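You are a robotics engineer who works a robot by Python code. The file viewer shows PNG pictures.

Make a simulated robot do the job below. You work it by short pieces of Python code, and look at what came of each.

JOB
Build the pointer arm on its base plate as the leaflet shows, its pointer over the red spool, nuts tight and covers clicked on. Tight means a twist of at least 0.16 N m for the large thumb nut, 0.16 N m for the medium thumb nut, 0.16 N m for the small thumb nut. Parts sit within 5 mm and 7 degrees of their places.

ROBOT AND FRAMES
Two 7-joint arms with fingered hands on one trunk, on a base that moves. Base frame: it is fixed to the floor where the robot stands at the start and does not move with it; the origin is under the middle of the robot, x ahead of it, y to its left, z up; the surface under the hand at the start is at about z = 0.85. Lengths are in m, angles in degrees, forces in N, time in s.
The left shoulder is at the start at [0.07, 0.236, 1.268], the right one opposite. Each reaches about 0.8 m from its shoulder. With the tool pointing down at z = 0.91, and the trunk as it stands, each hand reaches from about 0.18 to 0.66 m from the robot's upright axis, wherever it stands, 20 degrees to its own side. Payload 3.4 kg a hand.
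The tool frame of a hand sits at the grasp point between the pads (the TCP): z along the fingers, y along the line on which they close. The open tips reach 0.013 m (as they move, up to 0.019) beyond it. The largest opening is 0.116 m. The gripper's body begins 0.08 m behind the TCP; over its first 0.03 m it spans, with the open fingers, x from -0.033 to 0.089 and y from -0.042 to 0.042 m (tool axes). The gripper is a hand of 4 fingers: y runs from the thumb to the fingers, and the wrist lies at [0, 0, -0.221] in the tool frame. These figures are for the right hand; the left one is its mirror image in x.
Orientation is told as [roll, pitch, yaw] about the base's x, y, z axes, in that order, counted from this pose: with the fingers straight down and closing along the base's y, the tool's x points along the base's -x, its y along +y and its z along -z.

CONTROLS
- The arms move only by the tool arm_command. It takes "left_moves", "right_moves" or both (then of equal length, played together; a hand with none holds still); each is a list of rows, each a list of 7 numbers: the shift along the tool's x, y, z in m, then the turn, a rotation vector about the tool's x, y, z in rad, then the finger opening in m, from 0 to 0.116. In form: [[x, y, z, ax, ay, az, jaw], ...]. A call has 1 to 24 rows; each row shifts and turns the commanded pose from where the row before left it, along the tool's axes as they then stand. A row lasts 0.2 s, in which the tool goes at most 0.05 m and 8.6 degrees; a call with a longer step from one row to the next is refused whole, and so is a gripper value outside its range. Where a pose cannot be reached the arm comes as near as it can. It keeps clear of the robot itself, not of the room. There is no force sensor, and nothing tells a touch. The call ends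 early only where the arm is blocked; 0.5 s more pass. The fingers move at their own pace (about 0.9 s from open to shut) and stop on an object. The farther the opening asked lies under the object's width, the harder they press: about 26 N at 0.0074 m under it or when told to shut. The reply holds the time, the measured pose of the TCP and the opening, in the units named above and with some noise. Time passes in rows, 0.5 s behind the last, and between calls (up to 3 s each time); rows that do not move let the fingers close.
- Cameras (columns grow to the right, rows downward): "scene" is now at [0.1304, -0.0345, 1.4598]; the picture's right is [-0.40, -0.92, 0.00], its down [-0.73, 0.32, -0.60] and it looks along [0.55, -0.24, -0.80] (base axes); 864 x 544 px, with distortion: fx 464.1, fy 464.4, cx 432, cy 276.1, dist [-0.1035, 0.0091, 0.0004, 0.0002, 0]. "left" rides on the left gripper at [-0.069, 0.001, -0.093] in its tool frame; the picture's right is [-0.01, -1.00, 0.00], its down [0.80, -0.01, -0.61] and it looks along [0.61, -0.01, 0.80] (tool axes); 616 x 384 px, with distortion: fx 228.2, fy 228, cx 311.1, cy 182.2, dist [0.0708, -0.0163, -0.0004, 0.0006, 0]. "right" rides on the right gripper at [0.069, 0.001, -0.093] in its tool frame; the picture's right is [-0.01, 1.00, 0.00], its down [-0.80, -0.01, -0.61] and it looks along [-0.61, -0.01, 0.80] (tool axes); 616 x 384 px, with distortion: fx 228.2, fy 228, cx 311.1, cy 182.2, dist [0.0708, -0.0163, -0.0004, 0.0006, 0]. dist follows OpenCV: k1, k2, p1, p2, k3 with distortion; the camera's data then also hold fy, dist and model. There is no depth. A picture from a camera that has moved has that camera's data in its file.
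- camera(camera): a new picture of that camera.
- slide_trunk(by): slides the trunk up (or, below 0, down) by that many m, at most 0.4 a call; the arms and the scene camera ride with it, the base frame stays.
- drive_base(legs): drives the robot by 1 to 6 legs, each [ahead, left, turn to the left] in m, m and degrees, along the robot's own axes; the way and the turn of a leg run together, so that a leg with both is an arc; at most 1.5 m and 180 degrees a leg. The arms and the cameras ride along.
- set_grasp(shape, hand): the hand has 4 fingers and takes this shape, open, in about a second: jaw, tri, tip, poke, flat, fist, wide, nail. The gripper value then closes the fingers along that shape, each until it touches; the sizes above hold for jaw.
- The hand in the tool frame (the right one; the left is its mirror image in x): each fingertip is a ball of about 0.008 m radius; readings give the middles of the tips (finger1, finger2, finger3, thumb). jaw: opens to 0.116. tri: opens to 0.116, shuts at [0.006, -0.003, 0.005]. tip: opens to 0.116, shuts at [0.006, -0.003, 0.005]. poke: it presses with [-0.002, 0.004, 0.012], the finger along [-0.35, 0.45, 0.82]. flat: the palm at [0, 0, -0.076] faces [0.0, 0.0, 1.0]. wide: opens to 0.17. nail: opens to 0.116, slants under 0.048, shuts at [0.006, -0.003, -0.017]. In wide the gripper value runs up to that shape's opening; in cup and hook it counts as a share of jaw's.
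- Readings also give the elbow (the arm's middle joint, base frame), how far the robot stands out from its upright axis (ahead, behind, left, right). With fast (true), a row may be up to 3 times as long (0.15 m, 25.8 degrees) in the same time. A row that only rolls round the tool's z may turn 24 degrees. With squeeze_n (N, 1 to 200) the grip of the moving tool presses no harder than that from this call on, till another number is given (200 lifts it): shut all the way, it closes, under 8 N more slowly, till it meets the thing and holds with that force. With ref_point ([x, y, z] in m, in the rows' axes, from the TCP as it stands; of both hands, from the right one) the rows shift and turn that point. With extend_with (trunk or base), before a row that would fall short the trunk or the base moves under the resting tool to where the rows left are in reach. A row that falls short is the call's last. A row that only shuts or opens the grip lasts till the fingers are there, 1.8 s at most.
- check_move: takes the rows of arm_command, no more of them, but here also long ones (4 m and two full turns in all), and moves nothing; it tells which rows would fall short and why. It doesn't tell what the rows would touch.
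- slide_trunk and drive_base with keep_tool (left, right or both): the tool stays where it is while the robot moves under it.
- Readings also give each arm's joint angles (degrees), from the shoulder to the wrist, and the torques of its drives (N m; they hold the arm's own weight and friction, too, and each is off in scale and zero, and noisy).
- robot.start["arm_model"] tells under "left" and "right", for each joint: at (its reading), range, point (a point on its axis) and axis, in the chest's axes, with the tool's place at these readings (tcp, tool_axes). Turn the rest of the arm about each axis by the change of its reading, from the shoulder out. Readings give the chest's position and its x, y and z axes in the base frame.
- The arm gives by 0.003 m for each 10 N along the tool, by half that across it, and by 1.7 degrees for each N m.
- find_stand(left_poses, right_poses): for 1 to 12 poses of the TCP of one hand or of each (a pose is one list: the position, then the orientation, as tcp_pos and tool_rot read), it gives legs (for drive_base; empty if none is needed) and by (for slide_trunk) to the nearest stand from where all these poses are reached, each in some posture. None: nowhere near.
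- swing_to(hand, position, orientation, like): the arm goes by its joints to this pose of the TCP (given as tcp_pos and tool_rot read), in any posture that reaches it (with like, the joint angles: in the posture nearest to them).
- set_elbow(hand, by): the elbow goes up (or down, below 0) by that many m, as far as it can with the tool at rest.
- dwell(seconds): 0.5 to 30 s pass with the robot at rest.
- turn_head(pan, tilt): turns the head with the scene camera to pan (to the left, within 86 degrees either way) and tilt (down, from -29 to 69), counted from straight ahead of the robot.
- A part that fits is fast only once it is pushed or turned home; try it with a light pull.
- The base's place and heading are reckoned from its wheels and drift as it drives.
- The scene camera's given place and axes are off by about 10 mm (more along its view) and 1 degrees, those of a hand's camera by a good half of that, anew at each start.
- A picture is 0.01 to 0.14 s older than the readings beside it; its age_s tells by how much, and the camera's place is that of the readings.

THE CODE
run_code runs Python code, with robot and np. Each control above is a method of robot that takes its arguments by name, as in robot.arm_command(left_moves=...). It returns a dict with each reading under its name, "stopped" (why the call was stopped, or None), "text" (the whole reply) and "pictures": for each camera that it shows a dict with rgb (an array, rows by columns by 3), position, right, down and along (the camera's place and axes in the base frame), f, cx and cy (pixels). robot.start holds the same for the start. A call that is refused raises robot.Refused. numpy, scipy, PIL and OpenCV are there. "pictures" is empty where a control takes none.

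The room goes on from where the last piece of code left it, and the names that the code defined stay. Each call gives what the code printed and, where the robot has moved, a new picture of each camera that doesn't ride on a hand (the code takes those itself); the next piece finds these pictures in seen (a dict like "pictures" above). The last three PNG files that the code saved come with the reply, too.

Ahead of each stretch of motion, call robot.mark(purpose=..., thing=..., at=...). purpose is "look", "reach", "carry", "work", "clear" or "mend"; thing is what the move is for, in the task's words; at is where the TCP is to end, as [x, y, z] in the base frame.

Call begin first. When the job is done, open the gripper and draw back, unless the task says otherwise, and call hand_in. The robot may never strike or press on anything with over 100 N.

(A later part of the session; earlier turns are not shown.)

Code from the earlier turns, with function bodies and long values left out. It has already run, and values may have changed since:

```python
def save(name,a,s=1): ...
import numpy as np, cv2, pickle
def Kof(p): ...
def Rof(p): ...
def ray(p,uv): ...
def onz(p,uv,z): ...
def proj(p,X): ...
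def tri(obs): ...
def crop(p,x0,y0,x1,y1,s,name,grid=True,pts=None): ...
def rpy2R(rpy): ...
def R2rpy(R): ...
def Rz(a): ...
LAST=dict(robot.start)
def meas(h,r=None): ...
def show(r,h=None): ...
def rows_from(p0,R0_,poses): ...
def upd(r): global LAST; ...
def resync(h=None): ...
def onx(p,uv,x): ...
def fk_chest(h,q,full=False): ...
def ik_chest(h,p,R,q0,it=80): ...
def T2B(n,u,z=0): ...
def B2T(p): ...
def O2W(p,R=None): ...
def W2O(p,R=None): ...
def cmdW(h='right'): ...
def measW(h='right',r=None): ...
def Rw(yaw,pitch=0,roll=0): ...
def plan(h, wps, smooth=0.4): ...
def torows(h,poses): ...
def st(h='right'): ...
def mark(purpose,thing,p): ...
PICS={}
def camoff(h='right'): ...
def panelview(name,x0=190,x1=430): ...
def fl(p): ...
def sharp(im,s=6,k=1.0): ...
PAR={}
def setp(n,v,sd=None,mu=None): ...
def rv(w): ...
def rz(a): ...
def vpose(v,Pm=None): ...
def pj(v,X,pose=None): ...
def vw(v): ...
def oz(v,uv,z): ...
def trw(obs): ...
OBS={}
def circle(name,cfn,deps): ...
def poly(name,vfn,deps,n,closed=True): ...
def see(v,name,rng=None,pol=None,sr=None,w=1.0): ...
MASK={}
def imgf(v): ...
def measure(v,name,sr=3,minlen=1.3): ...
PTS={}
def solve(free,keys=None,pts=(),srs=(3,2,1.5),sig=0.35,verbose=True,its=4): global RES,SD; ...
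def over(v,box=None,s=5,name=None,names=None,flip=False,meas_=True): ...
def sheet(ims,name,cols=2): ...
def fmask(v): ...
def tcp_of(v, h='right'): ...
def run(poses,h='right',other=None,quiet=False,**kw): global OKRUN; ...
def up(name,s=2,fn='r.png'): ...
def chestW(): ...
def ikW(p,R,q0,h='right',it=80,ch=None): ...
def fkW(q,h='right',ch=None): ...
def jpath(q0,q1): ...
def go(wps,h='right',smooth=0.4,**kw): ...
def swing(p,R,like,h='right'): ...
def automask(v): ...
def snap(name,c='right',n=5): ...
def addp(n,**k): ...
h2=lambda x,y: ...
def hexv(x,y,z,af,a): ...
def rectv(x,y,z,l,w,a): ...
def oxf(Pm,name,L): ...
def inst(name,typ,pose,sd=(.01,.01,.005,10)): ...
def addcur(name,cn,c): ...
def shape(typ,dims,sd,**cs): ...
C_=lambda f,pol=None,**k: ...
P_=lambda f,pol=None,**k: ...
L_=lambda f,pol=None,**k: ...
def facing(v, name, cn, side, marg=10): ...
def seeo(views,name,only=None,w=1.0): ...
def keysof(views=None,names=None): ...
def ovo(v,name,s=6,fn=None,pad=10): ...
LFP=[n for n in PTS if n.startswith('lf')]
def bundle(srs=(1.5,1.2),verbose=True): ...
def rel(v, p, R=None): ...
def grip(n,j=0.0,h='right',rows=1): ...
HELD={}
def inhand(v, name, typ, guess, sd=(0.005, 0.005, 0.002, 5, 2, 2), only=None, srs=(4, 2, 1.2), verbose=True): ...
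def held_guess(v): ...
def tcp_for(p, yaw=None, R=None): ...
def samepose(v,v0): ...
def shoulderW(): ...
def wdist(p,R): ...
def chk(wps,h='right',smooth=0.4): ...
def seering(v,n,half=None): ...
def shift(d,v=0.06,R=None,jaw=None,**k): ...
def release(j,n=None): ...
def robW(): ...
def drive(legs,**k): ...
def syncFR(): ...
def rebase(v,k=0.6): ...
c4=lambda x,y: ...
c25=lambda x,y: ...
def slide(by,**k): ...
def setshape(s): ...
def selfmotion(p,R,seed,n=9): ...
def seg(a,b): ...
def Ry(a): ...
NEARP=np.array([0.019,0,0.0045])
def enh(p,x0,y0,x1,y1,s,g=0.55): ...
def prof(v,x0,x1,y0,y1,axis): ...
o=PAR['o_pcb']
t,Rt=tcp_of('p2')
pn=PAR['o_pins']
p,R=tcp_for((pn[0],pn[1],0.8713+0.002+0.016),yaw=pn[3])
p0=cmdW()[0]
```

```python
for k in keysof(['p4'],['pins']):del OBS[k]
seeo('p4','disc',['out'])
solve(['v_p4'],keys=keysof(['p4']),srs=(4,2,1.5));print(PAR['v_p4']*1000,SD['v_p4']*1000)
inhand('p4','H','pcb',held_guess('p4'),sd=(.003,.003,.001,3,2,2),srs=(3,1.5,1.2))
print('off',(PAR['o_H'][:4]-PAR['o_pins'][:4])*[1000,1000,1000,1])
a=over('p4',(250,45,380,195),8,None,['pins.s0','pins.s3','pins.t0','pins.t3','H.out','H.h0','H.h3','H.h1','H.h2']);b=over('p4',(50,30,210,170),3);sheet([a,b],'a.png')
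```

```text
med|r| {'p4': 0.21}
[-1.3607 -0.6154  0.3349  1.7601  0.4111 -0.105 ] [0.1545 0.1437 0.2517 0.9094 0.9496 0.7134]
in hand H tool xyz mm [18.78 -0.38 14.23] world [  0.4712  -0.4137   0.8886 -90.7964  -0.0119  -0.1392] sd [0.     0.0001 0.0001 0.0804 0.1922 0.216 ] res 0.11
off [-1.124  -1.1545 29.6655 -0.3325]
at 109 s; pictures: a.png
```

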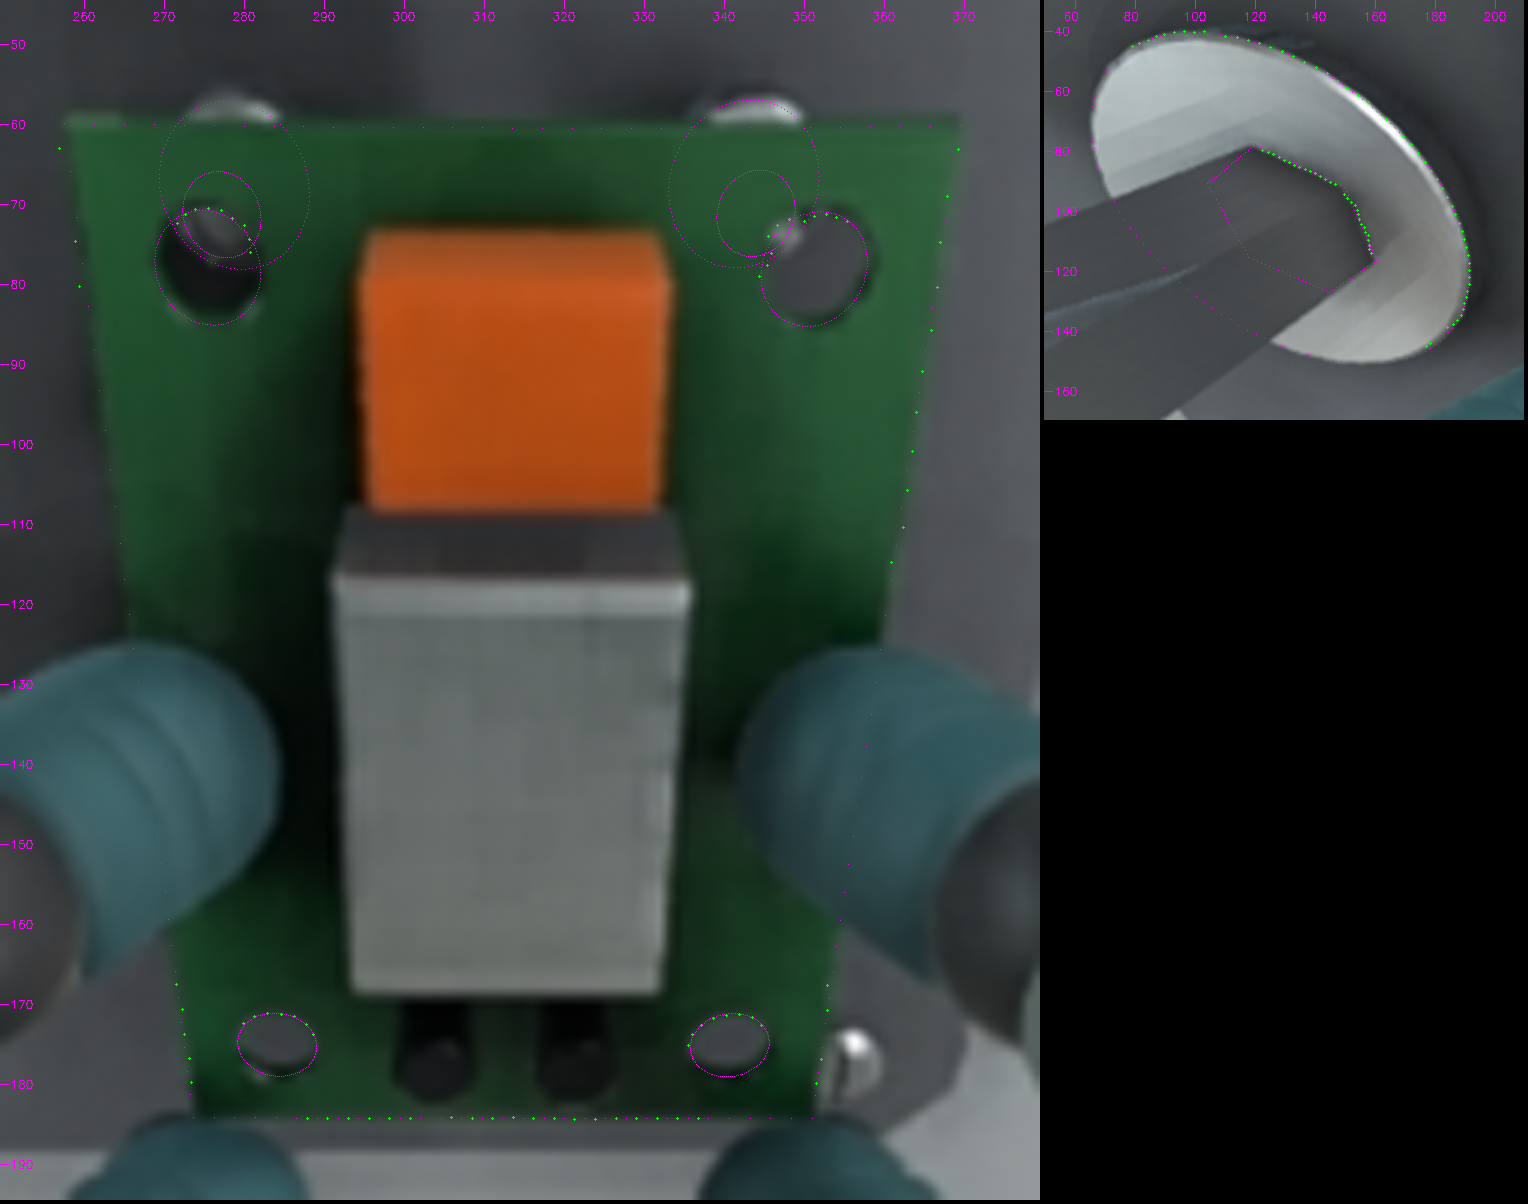

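```python
def aim(v,pos,yaw=None,level=True):
    # commanded pose that puts the held part at pos (and yaw), from view v taken where the hand stands
    t,Rt=tcp_of(v);Ro=Rt@HELD['R'];y0=np.degrees(np.arctan2(Ro[1,0],Ro[0,0]));yaw=y0 if yaw is None else yaw
    R=rz(yaw)@HELD['R'].T if level else rz(yaw-y0)@Rt
    return rel(v,np.array(pos,float)-R@HELD['p'],R)
rebase('p4');p,R=aim('p4',(pn[0],pn[1],0.8762),pn[3],level=False)
go([(p,R,None,0.03)],smooth=0.2);snap('p5')
seeo('p5','post');OBS[('p5','post.fl')]['rng']=facing('p5','post','fl','near',-15);seeo('p5','disc',['out'])
solve(['v_p5'],keys=keysof(['p5']),srs=(4,2,1.5));print(PAR['v_p5']*1000)
inhand('p5','H','pcb',held_guess('p5'),sd=(.003,.003,.001,3,2,2),srs=(3,1.5,1.2))
print('off',(PAR['o_H'][:4]-PAR['o_pins'][:4])*[1000,1000,1000,1])
nm=['pins.t0','pins.t3','pins.t1','pins.t2']
sheet([over('p5',(262,55,364,95),14,None,nm),enh(PICS['p5'],262,55,364,95,14,0.7),over('p5',(262,160,364,190),14,None,nm)],'a.png',1)
```

```text
right t=110.4 W [ 0.4711 -0.3935  0.8902] [ 0.2 -0.7 90.2] err mm [-0.9  0.5 -0.5] deg [ 0.04 -0.13  0.14] op 0.0281 q [59.0, 79.5, -113.3, 97.2, -107.1, 38.1, 26.9] tq [5.03, 3.93, 3.81, -0.15, 0.06, -0.01, 0.11] chest z 1.4055
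med|r| {'p5': 0.27}
[-0.7044 -1.1321 -0.468   0.9824  0.3419 -1.3339]
in hand H tool xyz mm [18.7  -0.4  14.34] world [  0.4724  -0.4111   0.8757 -90.25    -0.0444  -0.1189] sd [0.     0.0001 0.0002 0.0857 0.208  0.2331] res 0.13
off [ 0.1543  1.4442 16.7065  0.2139]
at 110 s; pictures: scene, a.png
```

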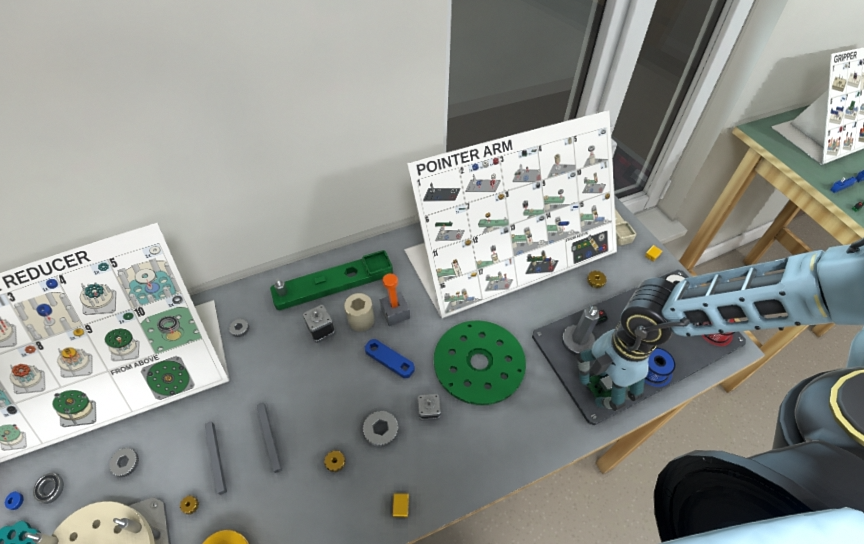

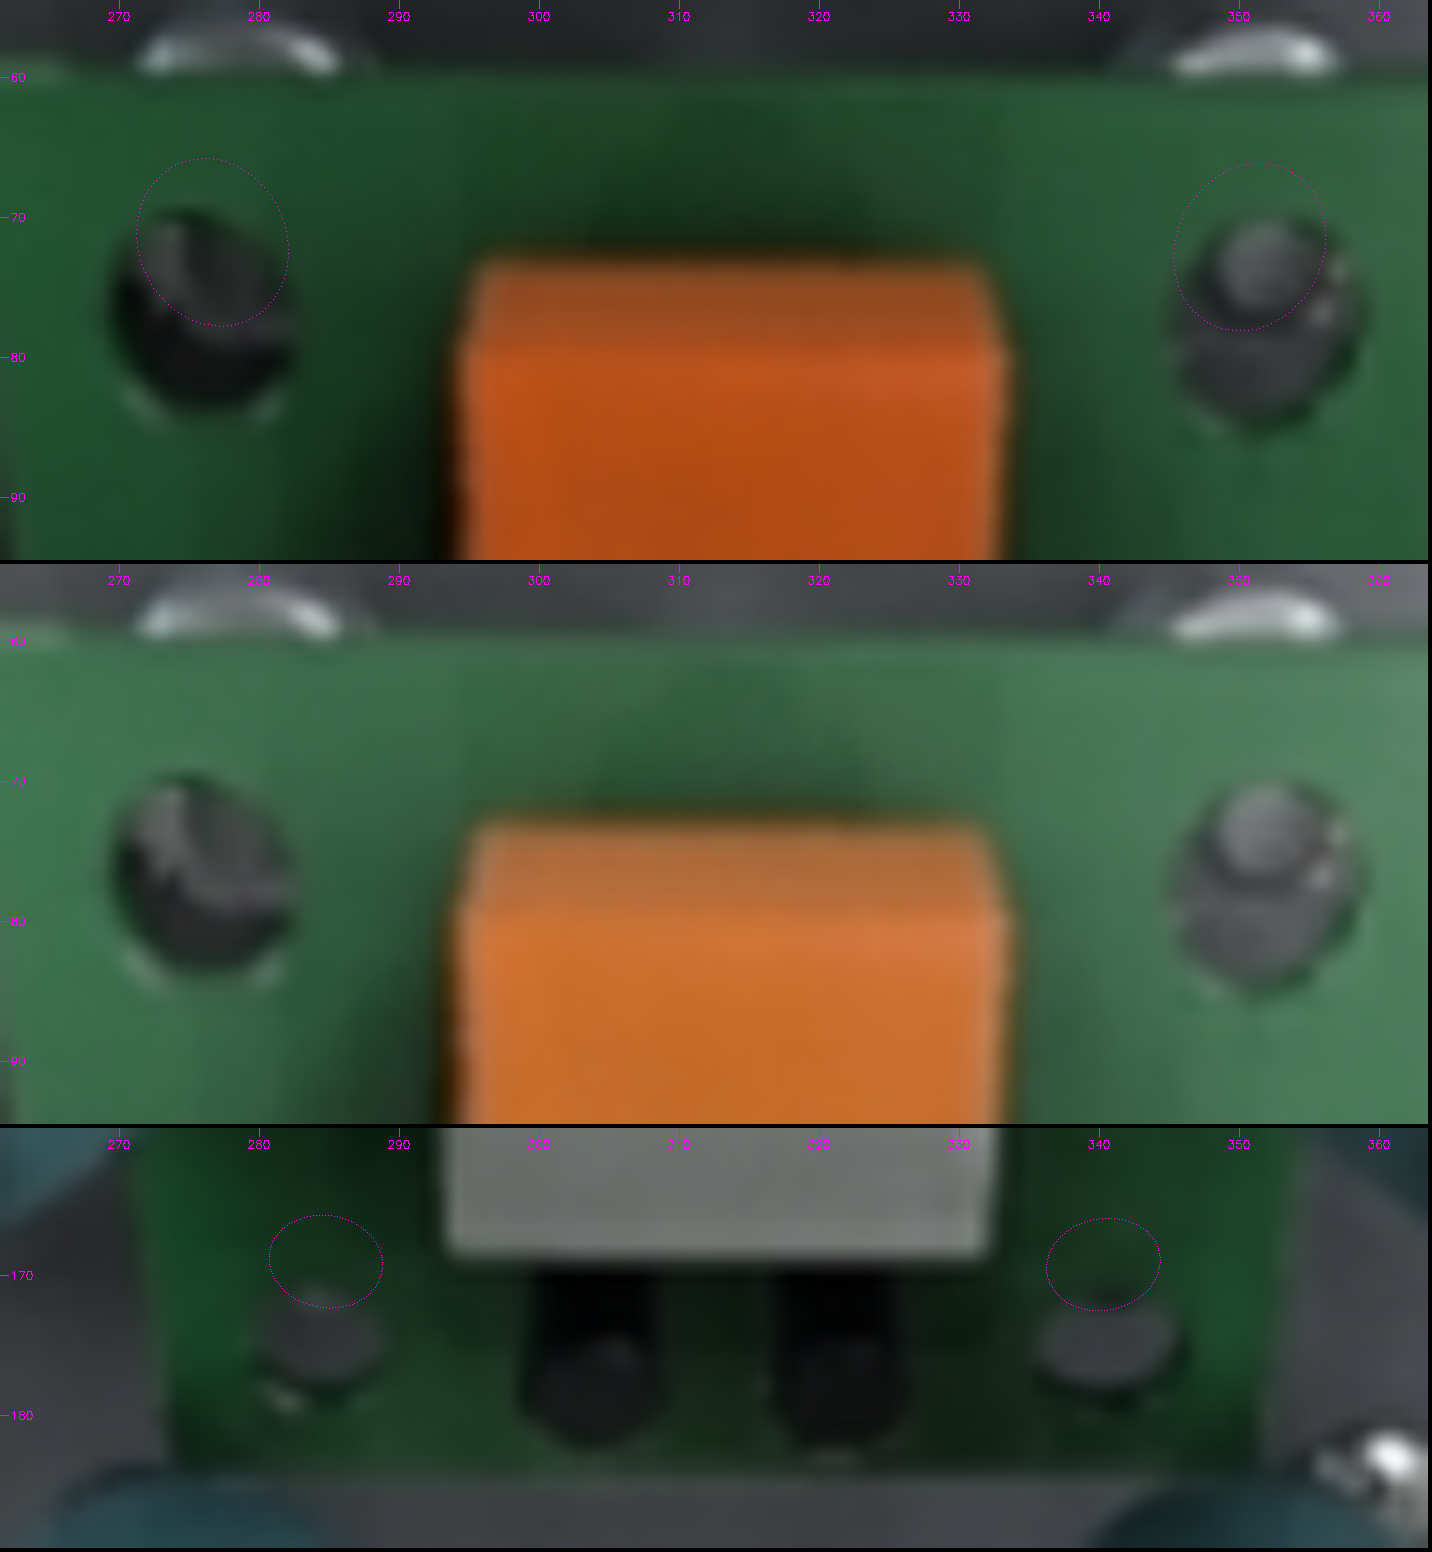

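```python
rebase('p5');p0=cmdW()[0]
go([(p0+[-0.0006,-0.0008,-0.0012],None,None,0.006),(p0+[-0.0006,-0.0008,-0.0098],None,None,0.012)],smooth=0.2);snap('p6')
seeo('p6','post');OBS[('p6','post.fl')]['rng']=facing('p6','post','fl','near',-15);seeo('p6','disc',['out'])
solve(['v_p6'],keys=keysof(['p6']),srs=(4,2,1.5))
inhand('p6','H','pcb',held_guess('p6'),sd=(.003,.003,.002,3,3,3),srs=(3,1.5,1.2))
print('off',(PAR['o_H'][:4]-PAR['o_pins'][:4])*[1000,1000,1000,1])
over('p6',(250,45,380,195),8,'a.png',nm)
```

```text
right t=111.9 W [ 0.4713 -0.3933  0.8809] [ 0.2 -0.7 90.2] err mm [-0.2  0.   0.4] deg [ 0.04 -0.18  0.16] op 0.0282 q [57.8, 77.9, -113.6, 95.1, -106.7, 36.5, 26.7] tq [4.52, 3.93, 3.56, 0.36, 0.18, 0.15, 0.08] chest z 1.4055
med|r| {'p6': 0.39}
in hand H tool xyz mm [18.98 -0.35 13.67] world [  0.4736  -0.4114   0.8666 -90.084   -1.014   -0.0684] sd [0.     0.0001 0.0002 0.0909 0.2026 0.2485] res 0.23
off [1.2734 1.1067 7.5668 0.3799]
at 112 s; pictures: scene, a.png
```

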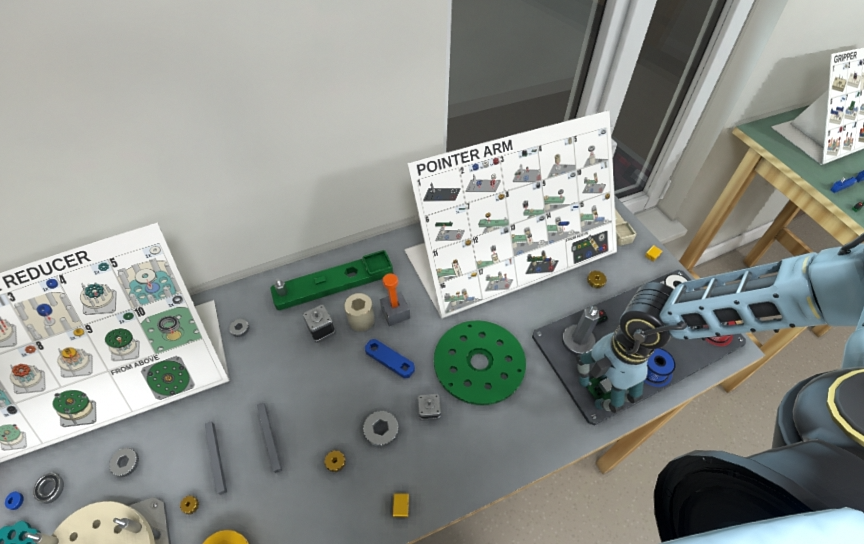

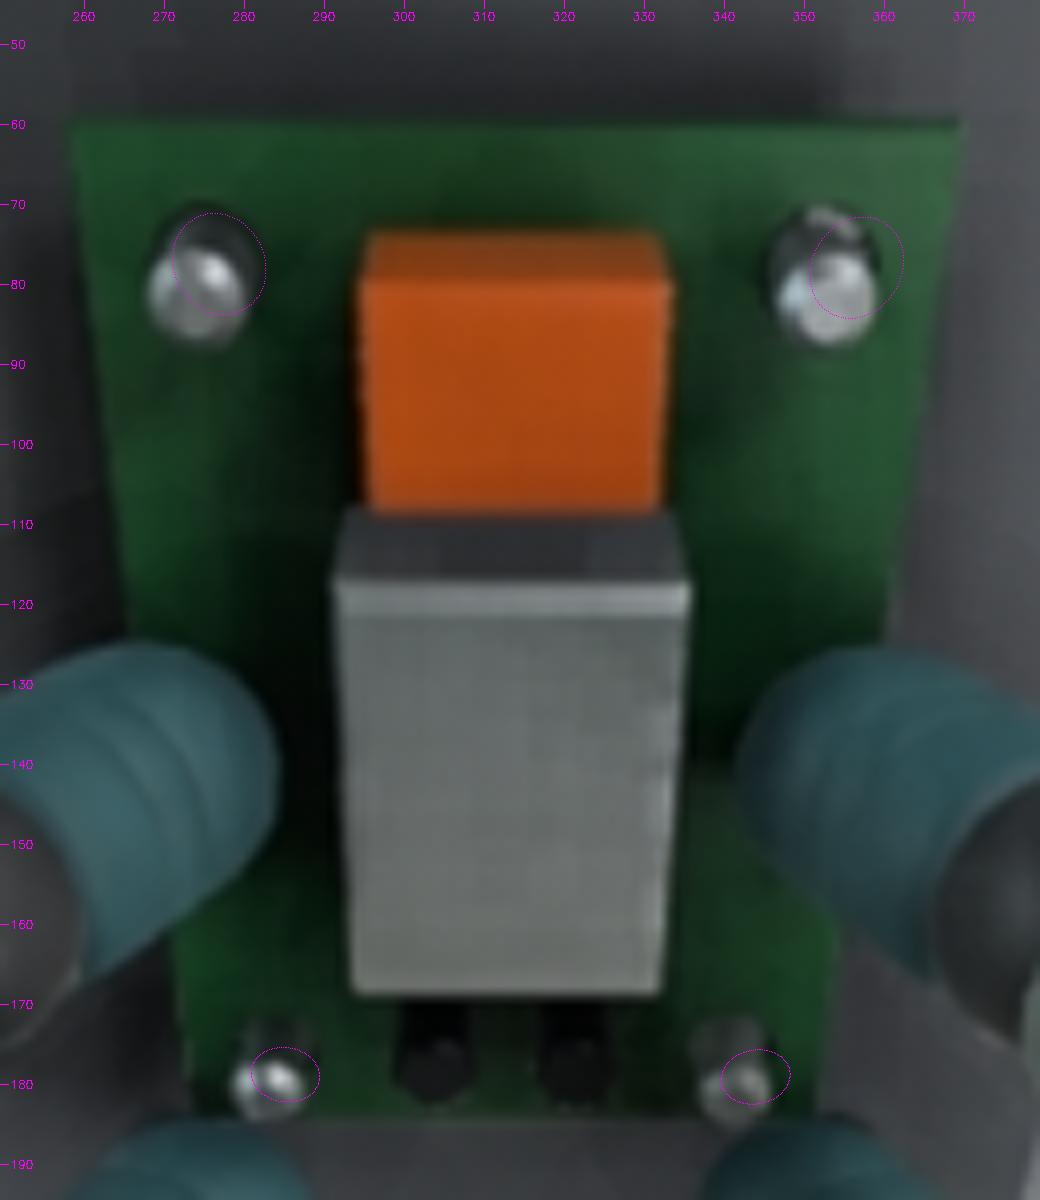

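```python
rebase('p6');p0=cmdW()[0];mark('clear','driver board',p0+[0,0,0.05]);release(0.04)
o=PAR['o_sleeve'];mark('reach','sleeve',(o[0],o[1],0.897))
go([(p0+[0,0,0.04],None,None,0.1),((0.50,-0.30,1.02),Rw(85),0.068),((o[0]-0.13,o[1],1.14),Rw(75),0.068)]);snap('S9','scene');snap('v0')
drive([[0.13,0,0]]);slide(-0.15);snap('S10','scene');snap('v1')
crop(PICS['S9'],520,270,700,430,6,'a.png');up('v1')
```

```text
right t=117.5 W [ 0.6516 -0.0742  1.1411] [-0.2 -0.1 75.3] err mm [-5.3 -3.   1.1] deg [ 0.05 -0.22  0.3 ] op 0.067 q [87.5, 35.8, -93.2, 97.1, -92.9, 85.3, 76.2] tq [11.7, 0.21, 6.52, 0.03, 0.09, 0.06, 0.06] chest z 1.3999
(array([0.2994, 0.0461]), np.float64(0.20167417820431588))
right t=118.8 W [ 0.7878 -0.0739  1.139 ] [-0.1 -0.1 75.3] err mm [-0.2 -4.6 -1. ] deg [ 0.07 -0.12  0.1 ] op 0.067 q [87.7, 36.2, -93.2, 98.1, -92.9, 85.4, 76.7] tq [12.46, 0.39, 6.41, 0.3, 0.14, 0.19, 0.11] chest z 1.3997
right t=121.2 W [ 0.7856 -0.0753  0.9912] [-0.2 -0.1 75.3] err mm [-2.4 -5.9  1.2] deg [ 0.05 -0.22  0.1 ] op 0.067 q [87.7, 35.8, -93.4, 97.0, -92.7, 85.3, 76.1] tq [11.77, -0.75, 6.32, -0.38, 0.04, 0.03, 0.03] chest z 1.2504
at 121 s; pictures: scene, a.png, r.png
```

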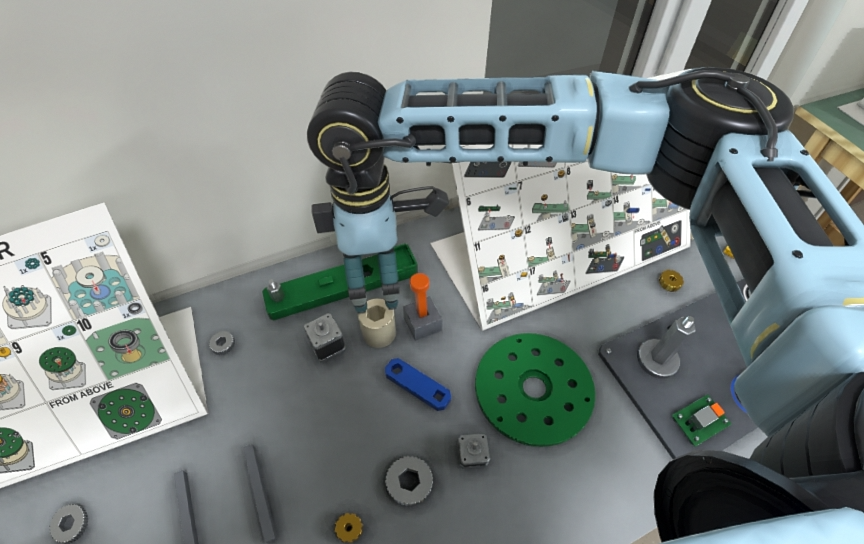

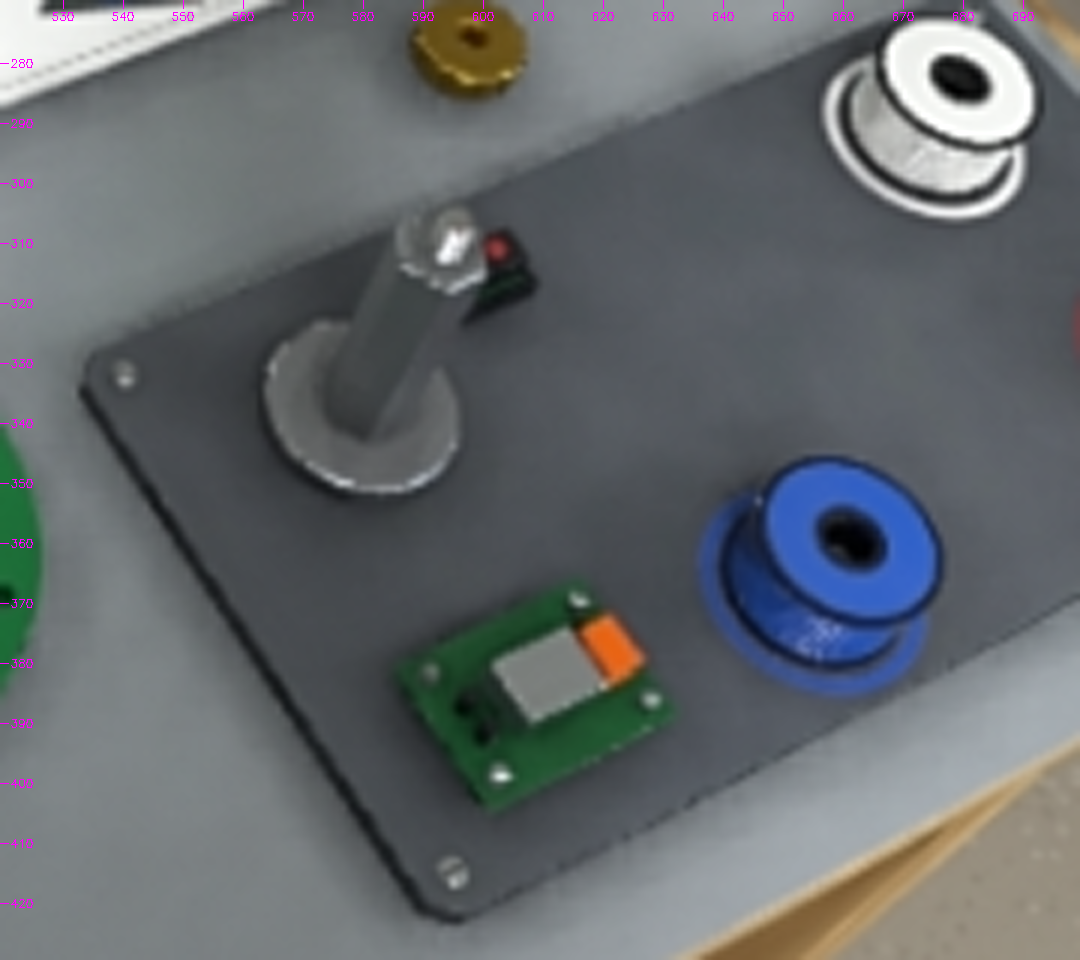

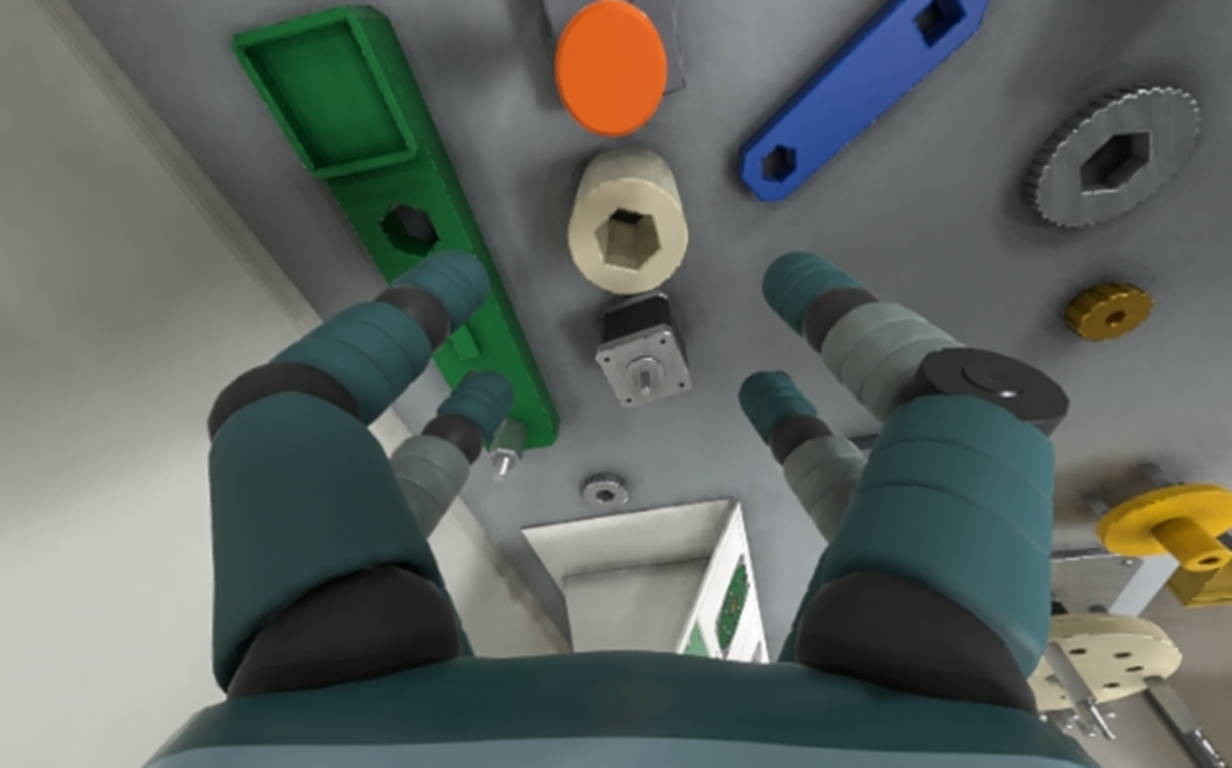

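```python
seeo('S10','disc');seeo('S10','pulL');seeo('v1','sleeve');seeo('v1','pulL');seeo('S9','disc');seeo('S9','spwP');seeo('S9','spbP')
solve(['fr5','v_v1','v_S10'],keys=keysof(['S10','v1']),srs=(5,3,1.5));syncFR()
inst('pcbP','pcb',[*PAR['o_pins'][:2],0.866,-90.4],(.002,.002,.002,2));seeo(['S9','S10'],'pcbP');solve(['o_pcbP'],keys=keysof(None,['pcbP']),srs=(2,1.5))
print('ptr',trw([('v1',h2(611,68)),('w1',h2(236,256)),('L1',(512,45)),('S10',(421,279))]))
shape('ptr',[.0125,.008],[.002,.002],top=C_(lambda d:(0,0,0,d[0]),[-1,0,1],side='far'),low=C_(lambda d:(0,0,-d[1],d[0]),[-1,0,1],side='near'))
inst('ptr','ptr',[*trw([('v1',h2(611,68)),('w1',h2(236,256)),('L1',(512,45)),('S10',(421,279))])[0],0],(.01,.01,.005,1e-4))
seeo(['v1','w1','L1','S10','S1'],'ptr');solve(['o_ptr','d_ptr'],keys=keysof(None,['ptr']),srs=(3,2,1.5))
shape('sleeve',[.0243,.025,.055],[.002,.002,.003],hex=P_(lambda d:hexv(0,0,-.001,d[0],0),1,w=0.7),out=C_(lambda d:(0,0,-.001,d[1]),-1,side='far'),foot=C_(lambda d:(0,0,-d[2]+.001,d[1]),-1,side='near',opt=1))
inst('sleeve','sleeve',PAR['o_sleeve']+[0,0,.001,0]);seeo(['v1','w2','r0'],'sleeve',['foot'])
solve(['o_sleeve','d_sleeve'],keys=keysof(None,['sleeve']),srs=(2,1.5))
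sheet([ovo('v1','sleeve',8),ovo('r0','sleeve',5),ovo('v1','ptr',5),ovo('w1','ptr',5)],'a.png')
```

```text
med|r| {'S10': 0.09, 'v1': 0.18}
fr5 [-0.0019 -0.0031  9.0102] sd [0.0005 0.0008 0.0565]
med|r| {'S10': 0.47, 'S9': 0.52}
o_pcbP [  0.4725  -0.4094   0.8692 -90.4062] sd [0.0001 0.0006 0.0008 0.2447]
ptr (array([ 0.7755, -0.1353,  0.9585]), [array([-2.3, -3. ]), array([-0.7,  1. ]), array([0.4, 0.6]), array([-0.9,  1.3])])
med|r| {'L1': 0.27, 'S1': 0.12, 'S10': 0.08, 'v1': 0.28, 'w1': 0.11}
o_ptr [ 0.775  -0.1332  0.9597 -0.    ] sd [0.0001 0.     0.0001 0.0001]
d_ptr [0.0129 0.0099] sd [0.     0.0002]
med|r| {'L1': 0.06, 'R0': 0.1, 'S0': 0.08, 'S1': 0.1, 'm1': 0.11, 'r0': 0.18, 'v1': 0.16, 'w2': 0.2, 'w5': 0.23}
o_sleeve [ 0.7869 -0.0712  0.9049 31.7842] sd [0.     0.     0.0001 0.5732]
d_sleeve [0.0243 0.025  0.0557] sd [0.0001 0.     0.0002]
at 121 s; pictures: a.png
```

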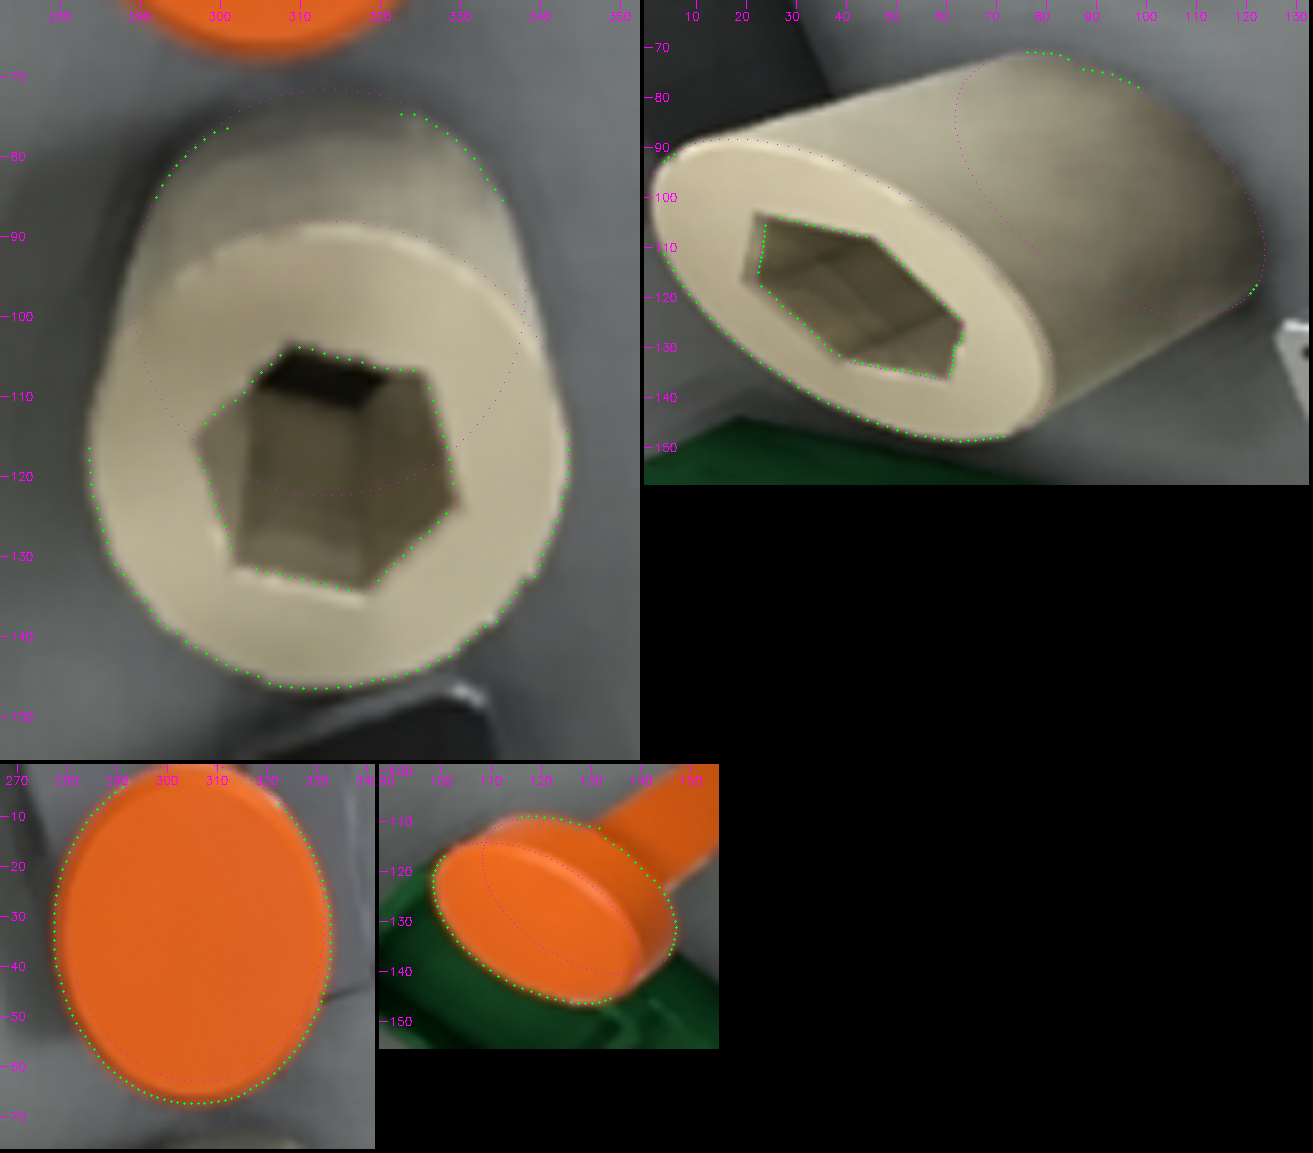

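```python
o=PAR['o_sleeve'];rebase('v1',0.8);p,R=rel('v1',(o[0],o[1],0.8985),Rw(75))
go([(p+[0,0,0.035],R,0.062,0.14),(p,R,None,0.07)]);snap('v2')
seeo('v2','sleeve',['hex','out','foot']);solve(['v_v2'],keys=keysof(['v2']),srs=(4,2,1.5));print(PAR['v_v2']*1000)
ps=PAR['o_post'];mark('carry','sleeve',(ps[0],ps[1],0.916))
grip(14);snap('v3');samepose('v3','v2');rebase('v2',0.8)
inhand('v3','H','sleeve',PAR['o_sleeve'],sd=(.003,.003,.001,3,2,2),only=['hex','out','foot'],srs=(3,1.5,1.2))
sheet([ovo('v2','sleeve',5),ovo('v3','H',5)],'a.png')
```

```text
right t=123.1 W [ 0.7861 -0.0715  0.8981] [ 0.   0.1 74.9] err mm [-0.8 -0.3 -0.4] deg [-0.09 -0.01 -0.07] op 0.0618 q [78.7, 32.0, -98.0, 90.4, -100.1, 76.2, 75.5] tq [11.81, -0.24, 6.11, 0.64, 0.02, 0.0, 0.12] chest z 1.2504
med|r| {'v2': 0.14}
[ 0.1995 -0.9392 -0.2577 -0.8153  0.0467 -0.2186]
right t=125.2 W [ 0.7862 -0.0713  0.8978] [ 0.   0.  74.9] err mm [-0.7 -0.2 -0.7] deg [ 0.   -0.04 -0.07] op 0.0335 q [78.6, 32.1, -98.0, 90.5, -100.1, 76.1, 75.5] tq [12.66, -0.08, 6.4, 0.46, 0.07, 0.09, 0.1] chest z 1.2504
 tips [[0.0185, 0.0252, 0.0036], [-0.0182, 0.0235, 0.0031], [-0.0187, -0.0218, 0.0041], [0.0185, -0.024, 0.004]]
in hand H tool xyz mm [ 0.08  0.78 -6.53] world [ 0.7872 -0.0697  0.9041 30.6181  0.6461 -1.6233] sd [0.0001 0.0002 0.0003 1.1554 0.4037 0.5481] res 0.1
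at 125 s; pictures: scene, a.png
```

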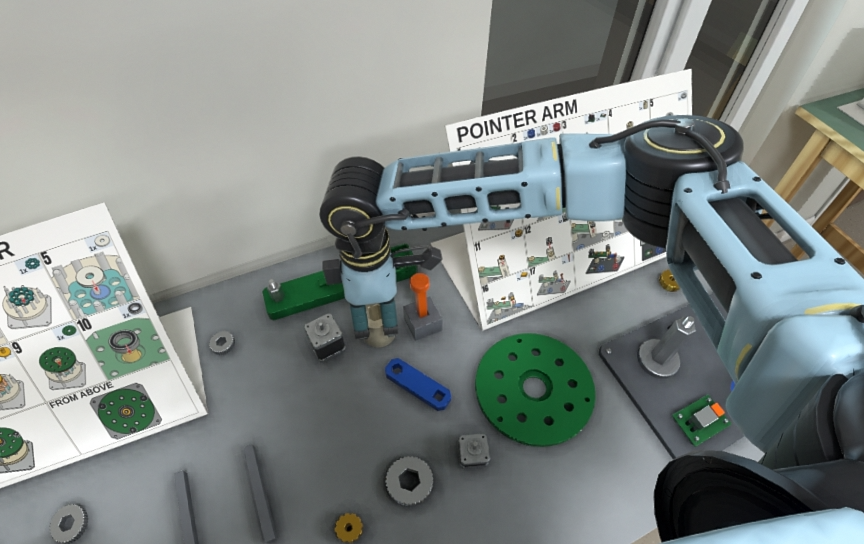

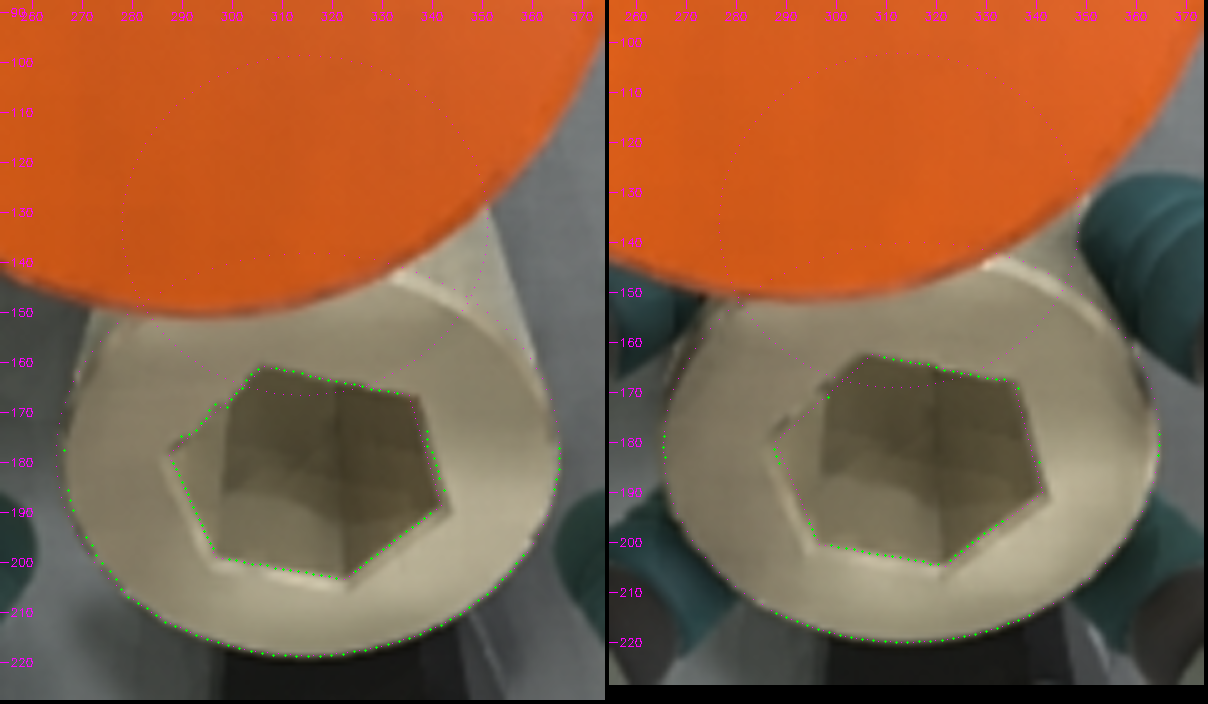

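```python
p0=cmdW()[0];R=Rw(73.3)
p=np.array([ps[0],ps[1],1.033])-0.03*R[:,0]
go([(p0+[0,0,0.06],None,None,0.14),((0.74,-0.085,1.03),None),((0.655,-0.22,1.035),R),(p,R)]);snap('v4');up('v4')
```

```text
right t=129.5 W [ 0.5781 -0.3955  1.033 ] [ 0.1 -0.2 73.5] err mm [-2.9 -3.1  0. ] deg [0.22 0.04 0.21] op 0.0321 q [90.3, 116.2, -89.2, 131.6, -89.1, 90.8, 31.9] tq [1.47, -0.67, 5.63, -0.18, 0.03, 0.0, 0.11] chest z 1.2499
at 129 s; pictures: scene, r.png
```

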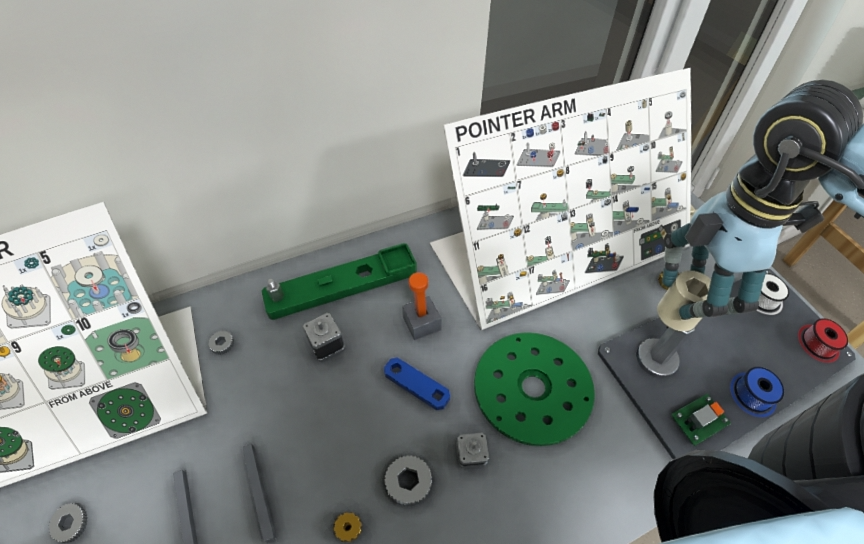

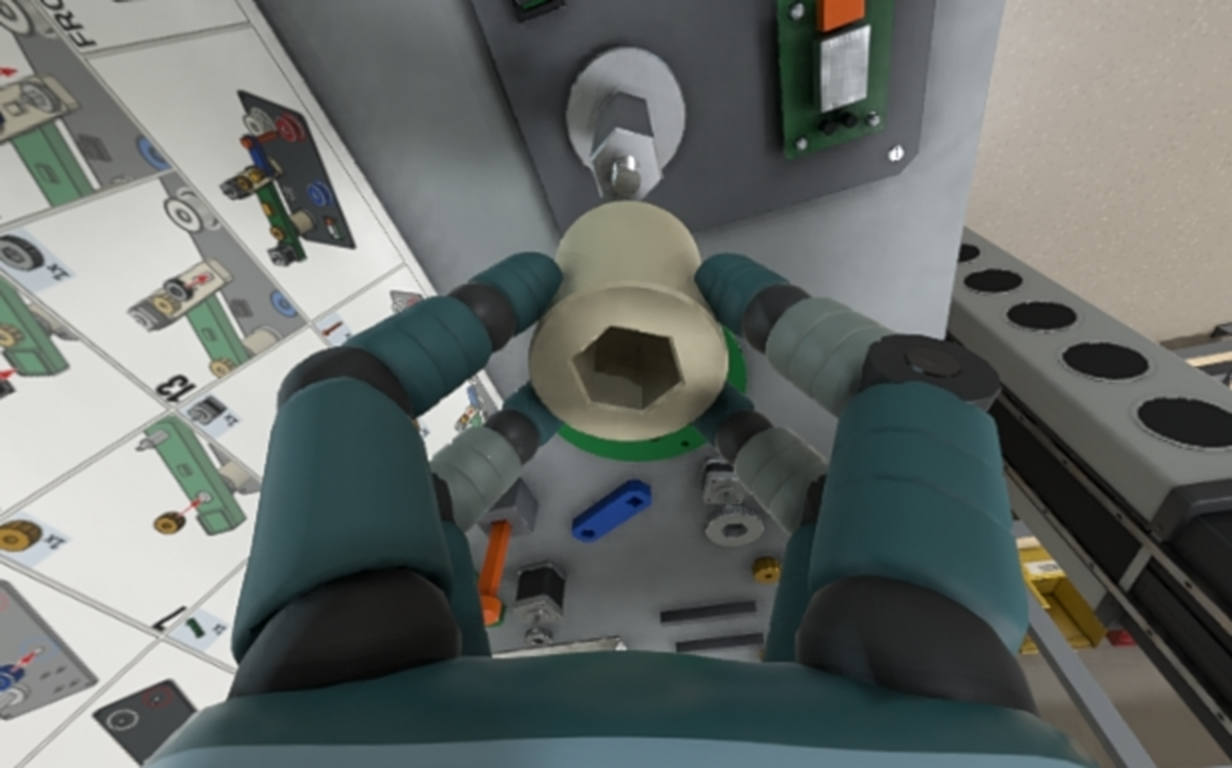

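```python
X=np.array([PAR['pt_'+n] for n in LFP]);c=X.mean(0);nn=np.linalg.svd(X-c)[2][2];print('plane rms',np.std((X-c)@nn)*1000,nn)
eu=np.cross(nn,[0,0,1]);eu/=np.linalg.norm(eu);eu*=-np.sign(eu[1]);ev=np.cross(nn,eu);ev*=np.sign(ev[2])
LO=c-eu*((c[1]+0.212)/eu[1])-ev*((c[2]-0.85)/ev[2]);LRES=0.0005
gu,gv=np.meshgrid(np.arange(0,0.425,LRES),np.arange(0,0.3,LRES));G=LO+gu[...,None]*eu+gv[...,None]*ev
acc=np.zeros(gu.shape);ww=np.zeros(gu.shape)
for v in['A1','A2','A3']:
    uv=pj(v,G).reshape(*gu.shape,2).astype(np.float32);g=cv2.cvtColor(PICS[v]['rgb'],cv2.COLOR_RGB2GRAY).astype(np.float32)
    im=cv2.remap(g,uv[...,0],uv[...,1],cv2.INTER_CUBIC);ok=cv2.remap((~MASK[v]).astype(np.uint8),uv[...,0],uv[...,1],cv2.INTER_NEAREST)
    w=np.minimum(cv2.distanceTransform(ok,cv2.DIST_L2,3),20);bg=cv2.GaussianBlur(cv2.dilate(im*ok,np.ones((31,31))),(0,0),8)+1
    acc+=w*im/bg;ww+=w
MOS=(acc/np.maximum(ww,1e-6)).astype(np.float32);MOK=(ww>1).astype(np.uint8);LEU,LEV,LN=eu,ev,nn
def seeleaf(v,excl=None,maxn=24,hw=9,S=4):
    for n in [n for n in PTS if n.startswith('L%s_'%v)]:del PTS[n],PAR['pt_'+n]
    q=vw(v);H,Wd=q['rgb'].shape[:2];key=q['cam']
    if key not in RAYS:
        uu,vv=np.meshgrid(np.arange(Wd),np.arange(H));RAYS[key]=(ray(q,np.c_[uu.ravel(),vv.ravel()])@Rof(q).T).reshape(H,Wd,3)
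    d=RAYS[key]@Rof(q);t=((LO-q['position'])@LN)/(d@LN);X=q['position']+d*t[...,None]
    mu=((X-LO)@LEU/LRES).astype(np.float32);mv=((X-LO)@LEV/LRES).astype(np.float32)
    sc=np.sqrt(np.abs(np.gradient(mu,axis=1)*np.gradient(mv,axis=0)-np.gradient(mu,axis=0)*np.gradient(mv,axis=1)))
    ok=cv2.remap(MOK,mu,mv,cv2.INTER_NEAREST)*(t>0)
    if v in MASK:ok=ok*~MASK[v]
    if excl is not None:ok=ok*~excl
    if ok.sum()<400:return []
    s=np.median(sc[ok>0]);pr=cv2.remap(cv2.GaussianBlur(MOS,(0,0),max(0.3,0.8*np.sqrt(max(s*s-2,0)))),mu,mv,cv2.INTER_LINEAR)
    ok=cv2.erode(ok.astype(np.uint8),np.ones((2*hw+5,2*hw+5),np.uint8),borderValue=0);ok[:hw+S+1]=0;ok[-hw-S-1:]=0;ok[:,:hw+S+1]=0;ok[:,-hw-S-1:]=0
    cs=cv2.goodFeaturesToTrack(pr,maxn,0.05,12,mask=ok,blockSize=11);g=cv2.cvtColor(q['rgb'],cv2.COLOR_RGB2GRAY).astype(np.float32);out=[]
    for c in ([] if cs is None else cs.reshape(-1,2).astype(int)):
        M=cv2.matchTemplate(g[c[1]-hw-S:c[1]+hw+S+1,c[0]-hw-S:c[0]+hw+S+1],pr[c[1]-hw:c[1]+hw+1,c[0]-hw:c[0]+hw+1],cv2.TM_CCOEFF_NORMED);iy,ix=np.unravel_index(M.argmax(),M.shape)
        if M.max()<0.85 or min(ix,iy)==0 or max(ix,iy)==2*S:continue
        m=M[iy-1:iy+2,ix-1:ix+2];gr=np.array([m[1,2]-m[1,0],m[2,1]-m[0,1]])/2;hxy=(m[2,2]+m[0,0]-m[0,2]-m[2,0])/4
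        dd=-np.linalg.solve([[m[1,2]+m[1,0]-2*m[1,1],hxy],[hxy,m[2,1]+m[0,1]-2*m[1,1]]],gr)
        n='L%s_%d'%(v,len(out));PAR['pt_'+n]=X[c[1],c[0]].copy();PTS[n]={v:np.array([c[0]+ix-S+dd[0],c[1]+iy-S+dd[1],1.0])};out.append(n)
    return out
RAYS={}
shape('post',[.023,.093,.0301,.0064,.0045,.108],[.002,.003,.003,.002,.001,.003],
  fl=C_(lambda d:(0,0,d[3],d[2]),-1,w=0.5),hexb=P_(lambda d:hexv(0,0,d[3],d[0],0),1,side='near',w=0.5),
  hext=P_(lambda d:hexv(0,0,d[1]-.001,d[0],0),-1,opt=1),stud=C_(lambda d:(0,0,d[5],d[4]),None,opt=1))
inst('post','post',PAR['o_post'])
lp=seeleaf('v4');seeo('v4','post',['fl']);OBS[('v4','post.fl')]['rng']=facing('v4','post','fl','near',-45);seeo('v4','pcbP')
setp('o_pcbP',[*PAR['o_pins'][:2],0.866,-90.4],(.0005,.0005,.002,1))
solve(['v_v4','o_pcbP'],keys=keysof(['v4']),pts=lp,srs=(4,2,1.5));print(len(lp),PAR['v_v4']*1000,SD['v_v4']*1000,np.std(RES[('v4','pt')]))
inhand('v4','H','sleeve',held_guess('v4'),sd=(.003,.003,.001,3,2,2),only=['hex','out','foot'],srs=(3,1.5,1.2))
snap('S11','scene')
sheet([over('v4',(275,15,350,110),9,None,['post.fl','post.hext','post.stud','post.hexb']),ovo('v4','H',5),ovo('S11','H',8),over('S11',(630,300,710,385),8,None,['post.fl','post.hext','post.stud','post.hexb'])],'a.png')
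```

```text
plane rms 0.15569395281329096 [ 0.8663 -0.0052 -0.4995]
med|r| {'v4': 0.26}
o_pcbP [  0.4724  -0.4128   0.8666 -88.7646] sd [0.0004 0.0003 0.001  0.3078]
24 [-0.3511 -0.9136  0.3207 -1.0407 -0.0025 -0.7082] [0.2272 0.252  0.2302 0.6825 0.8898 0.7042] 0.09034331539219077
in hand H tool xyz mm [ 1.17 -0.14 -7.92] world [ 0.5794 -0.3969  1.0401 29.4338  0.5397  0.052 ] sd [0.0001 0.0001 0.0001 1.0306 0.144  0.1431] res 0.09
at 129 s; pictures: a.png
```

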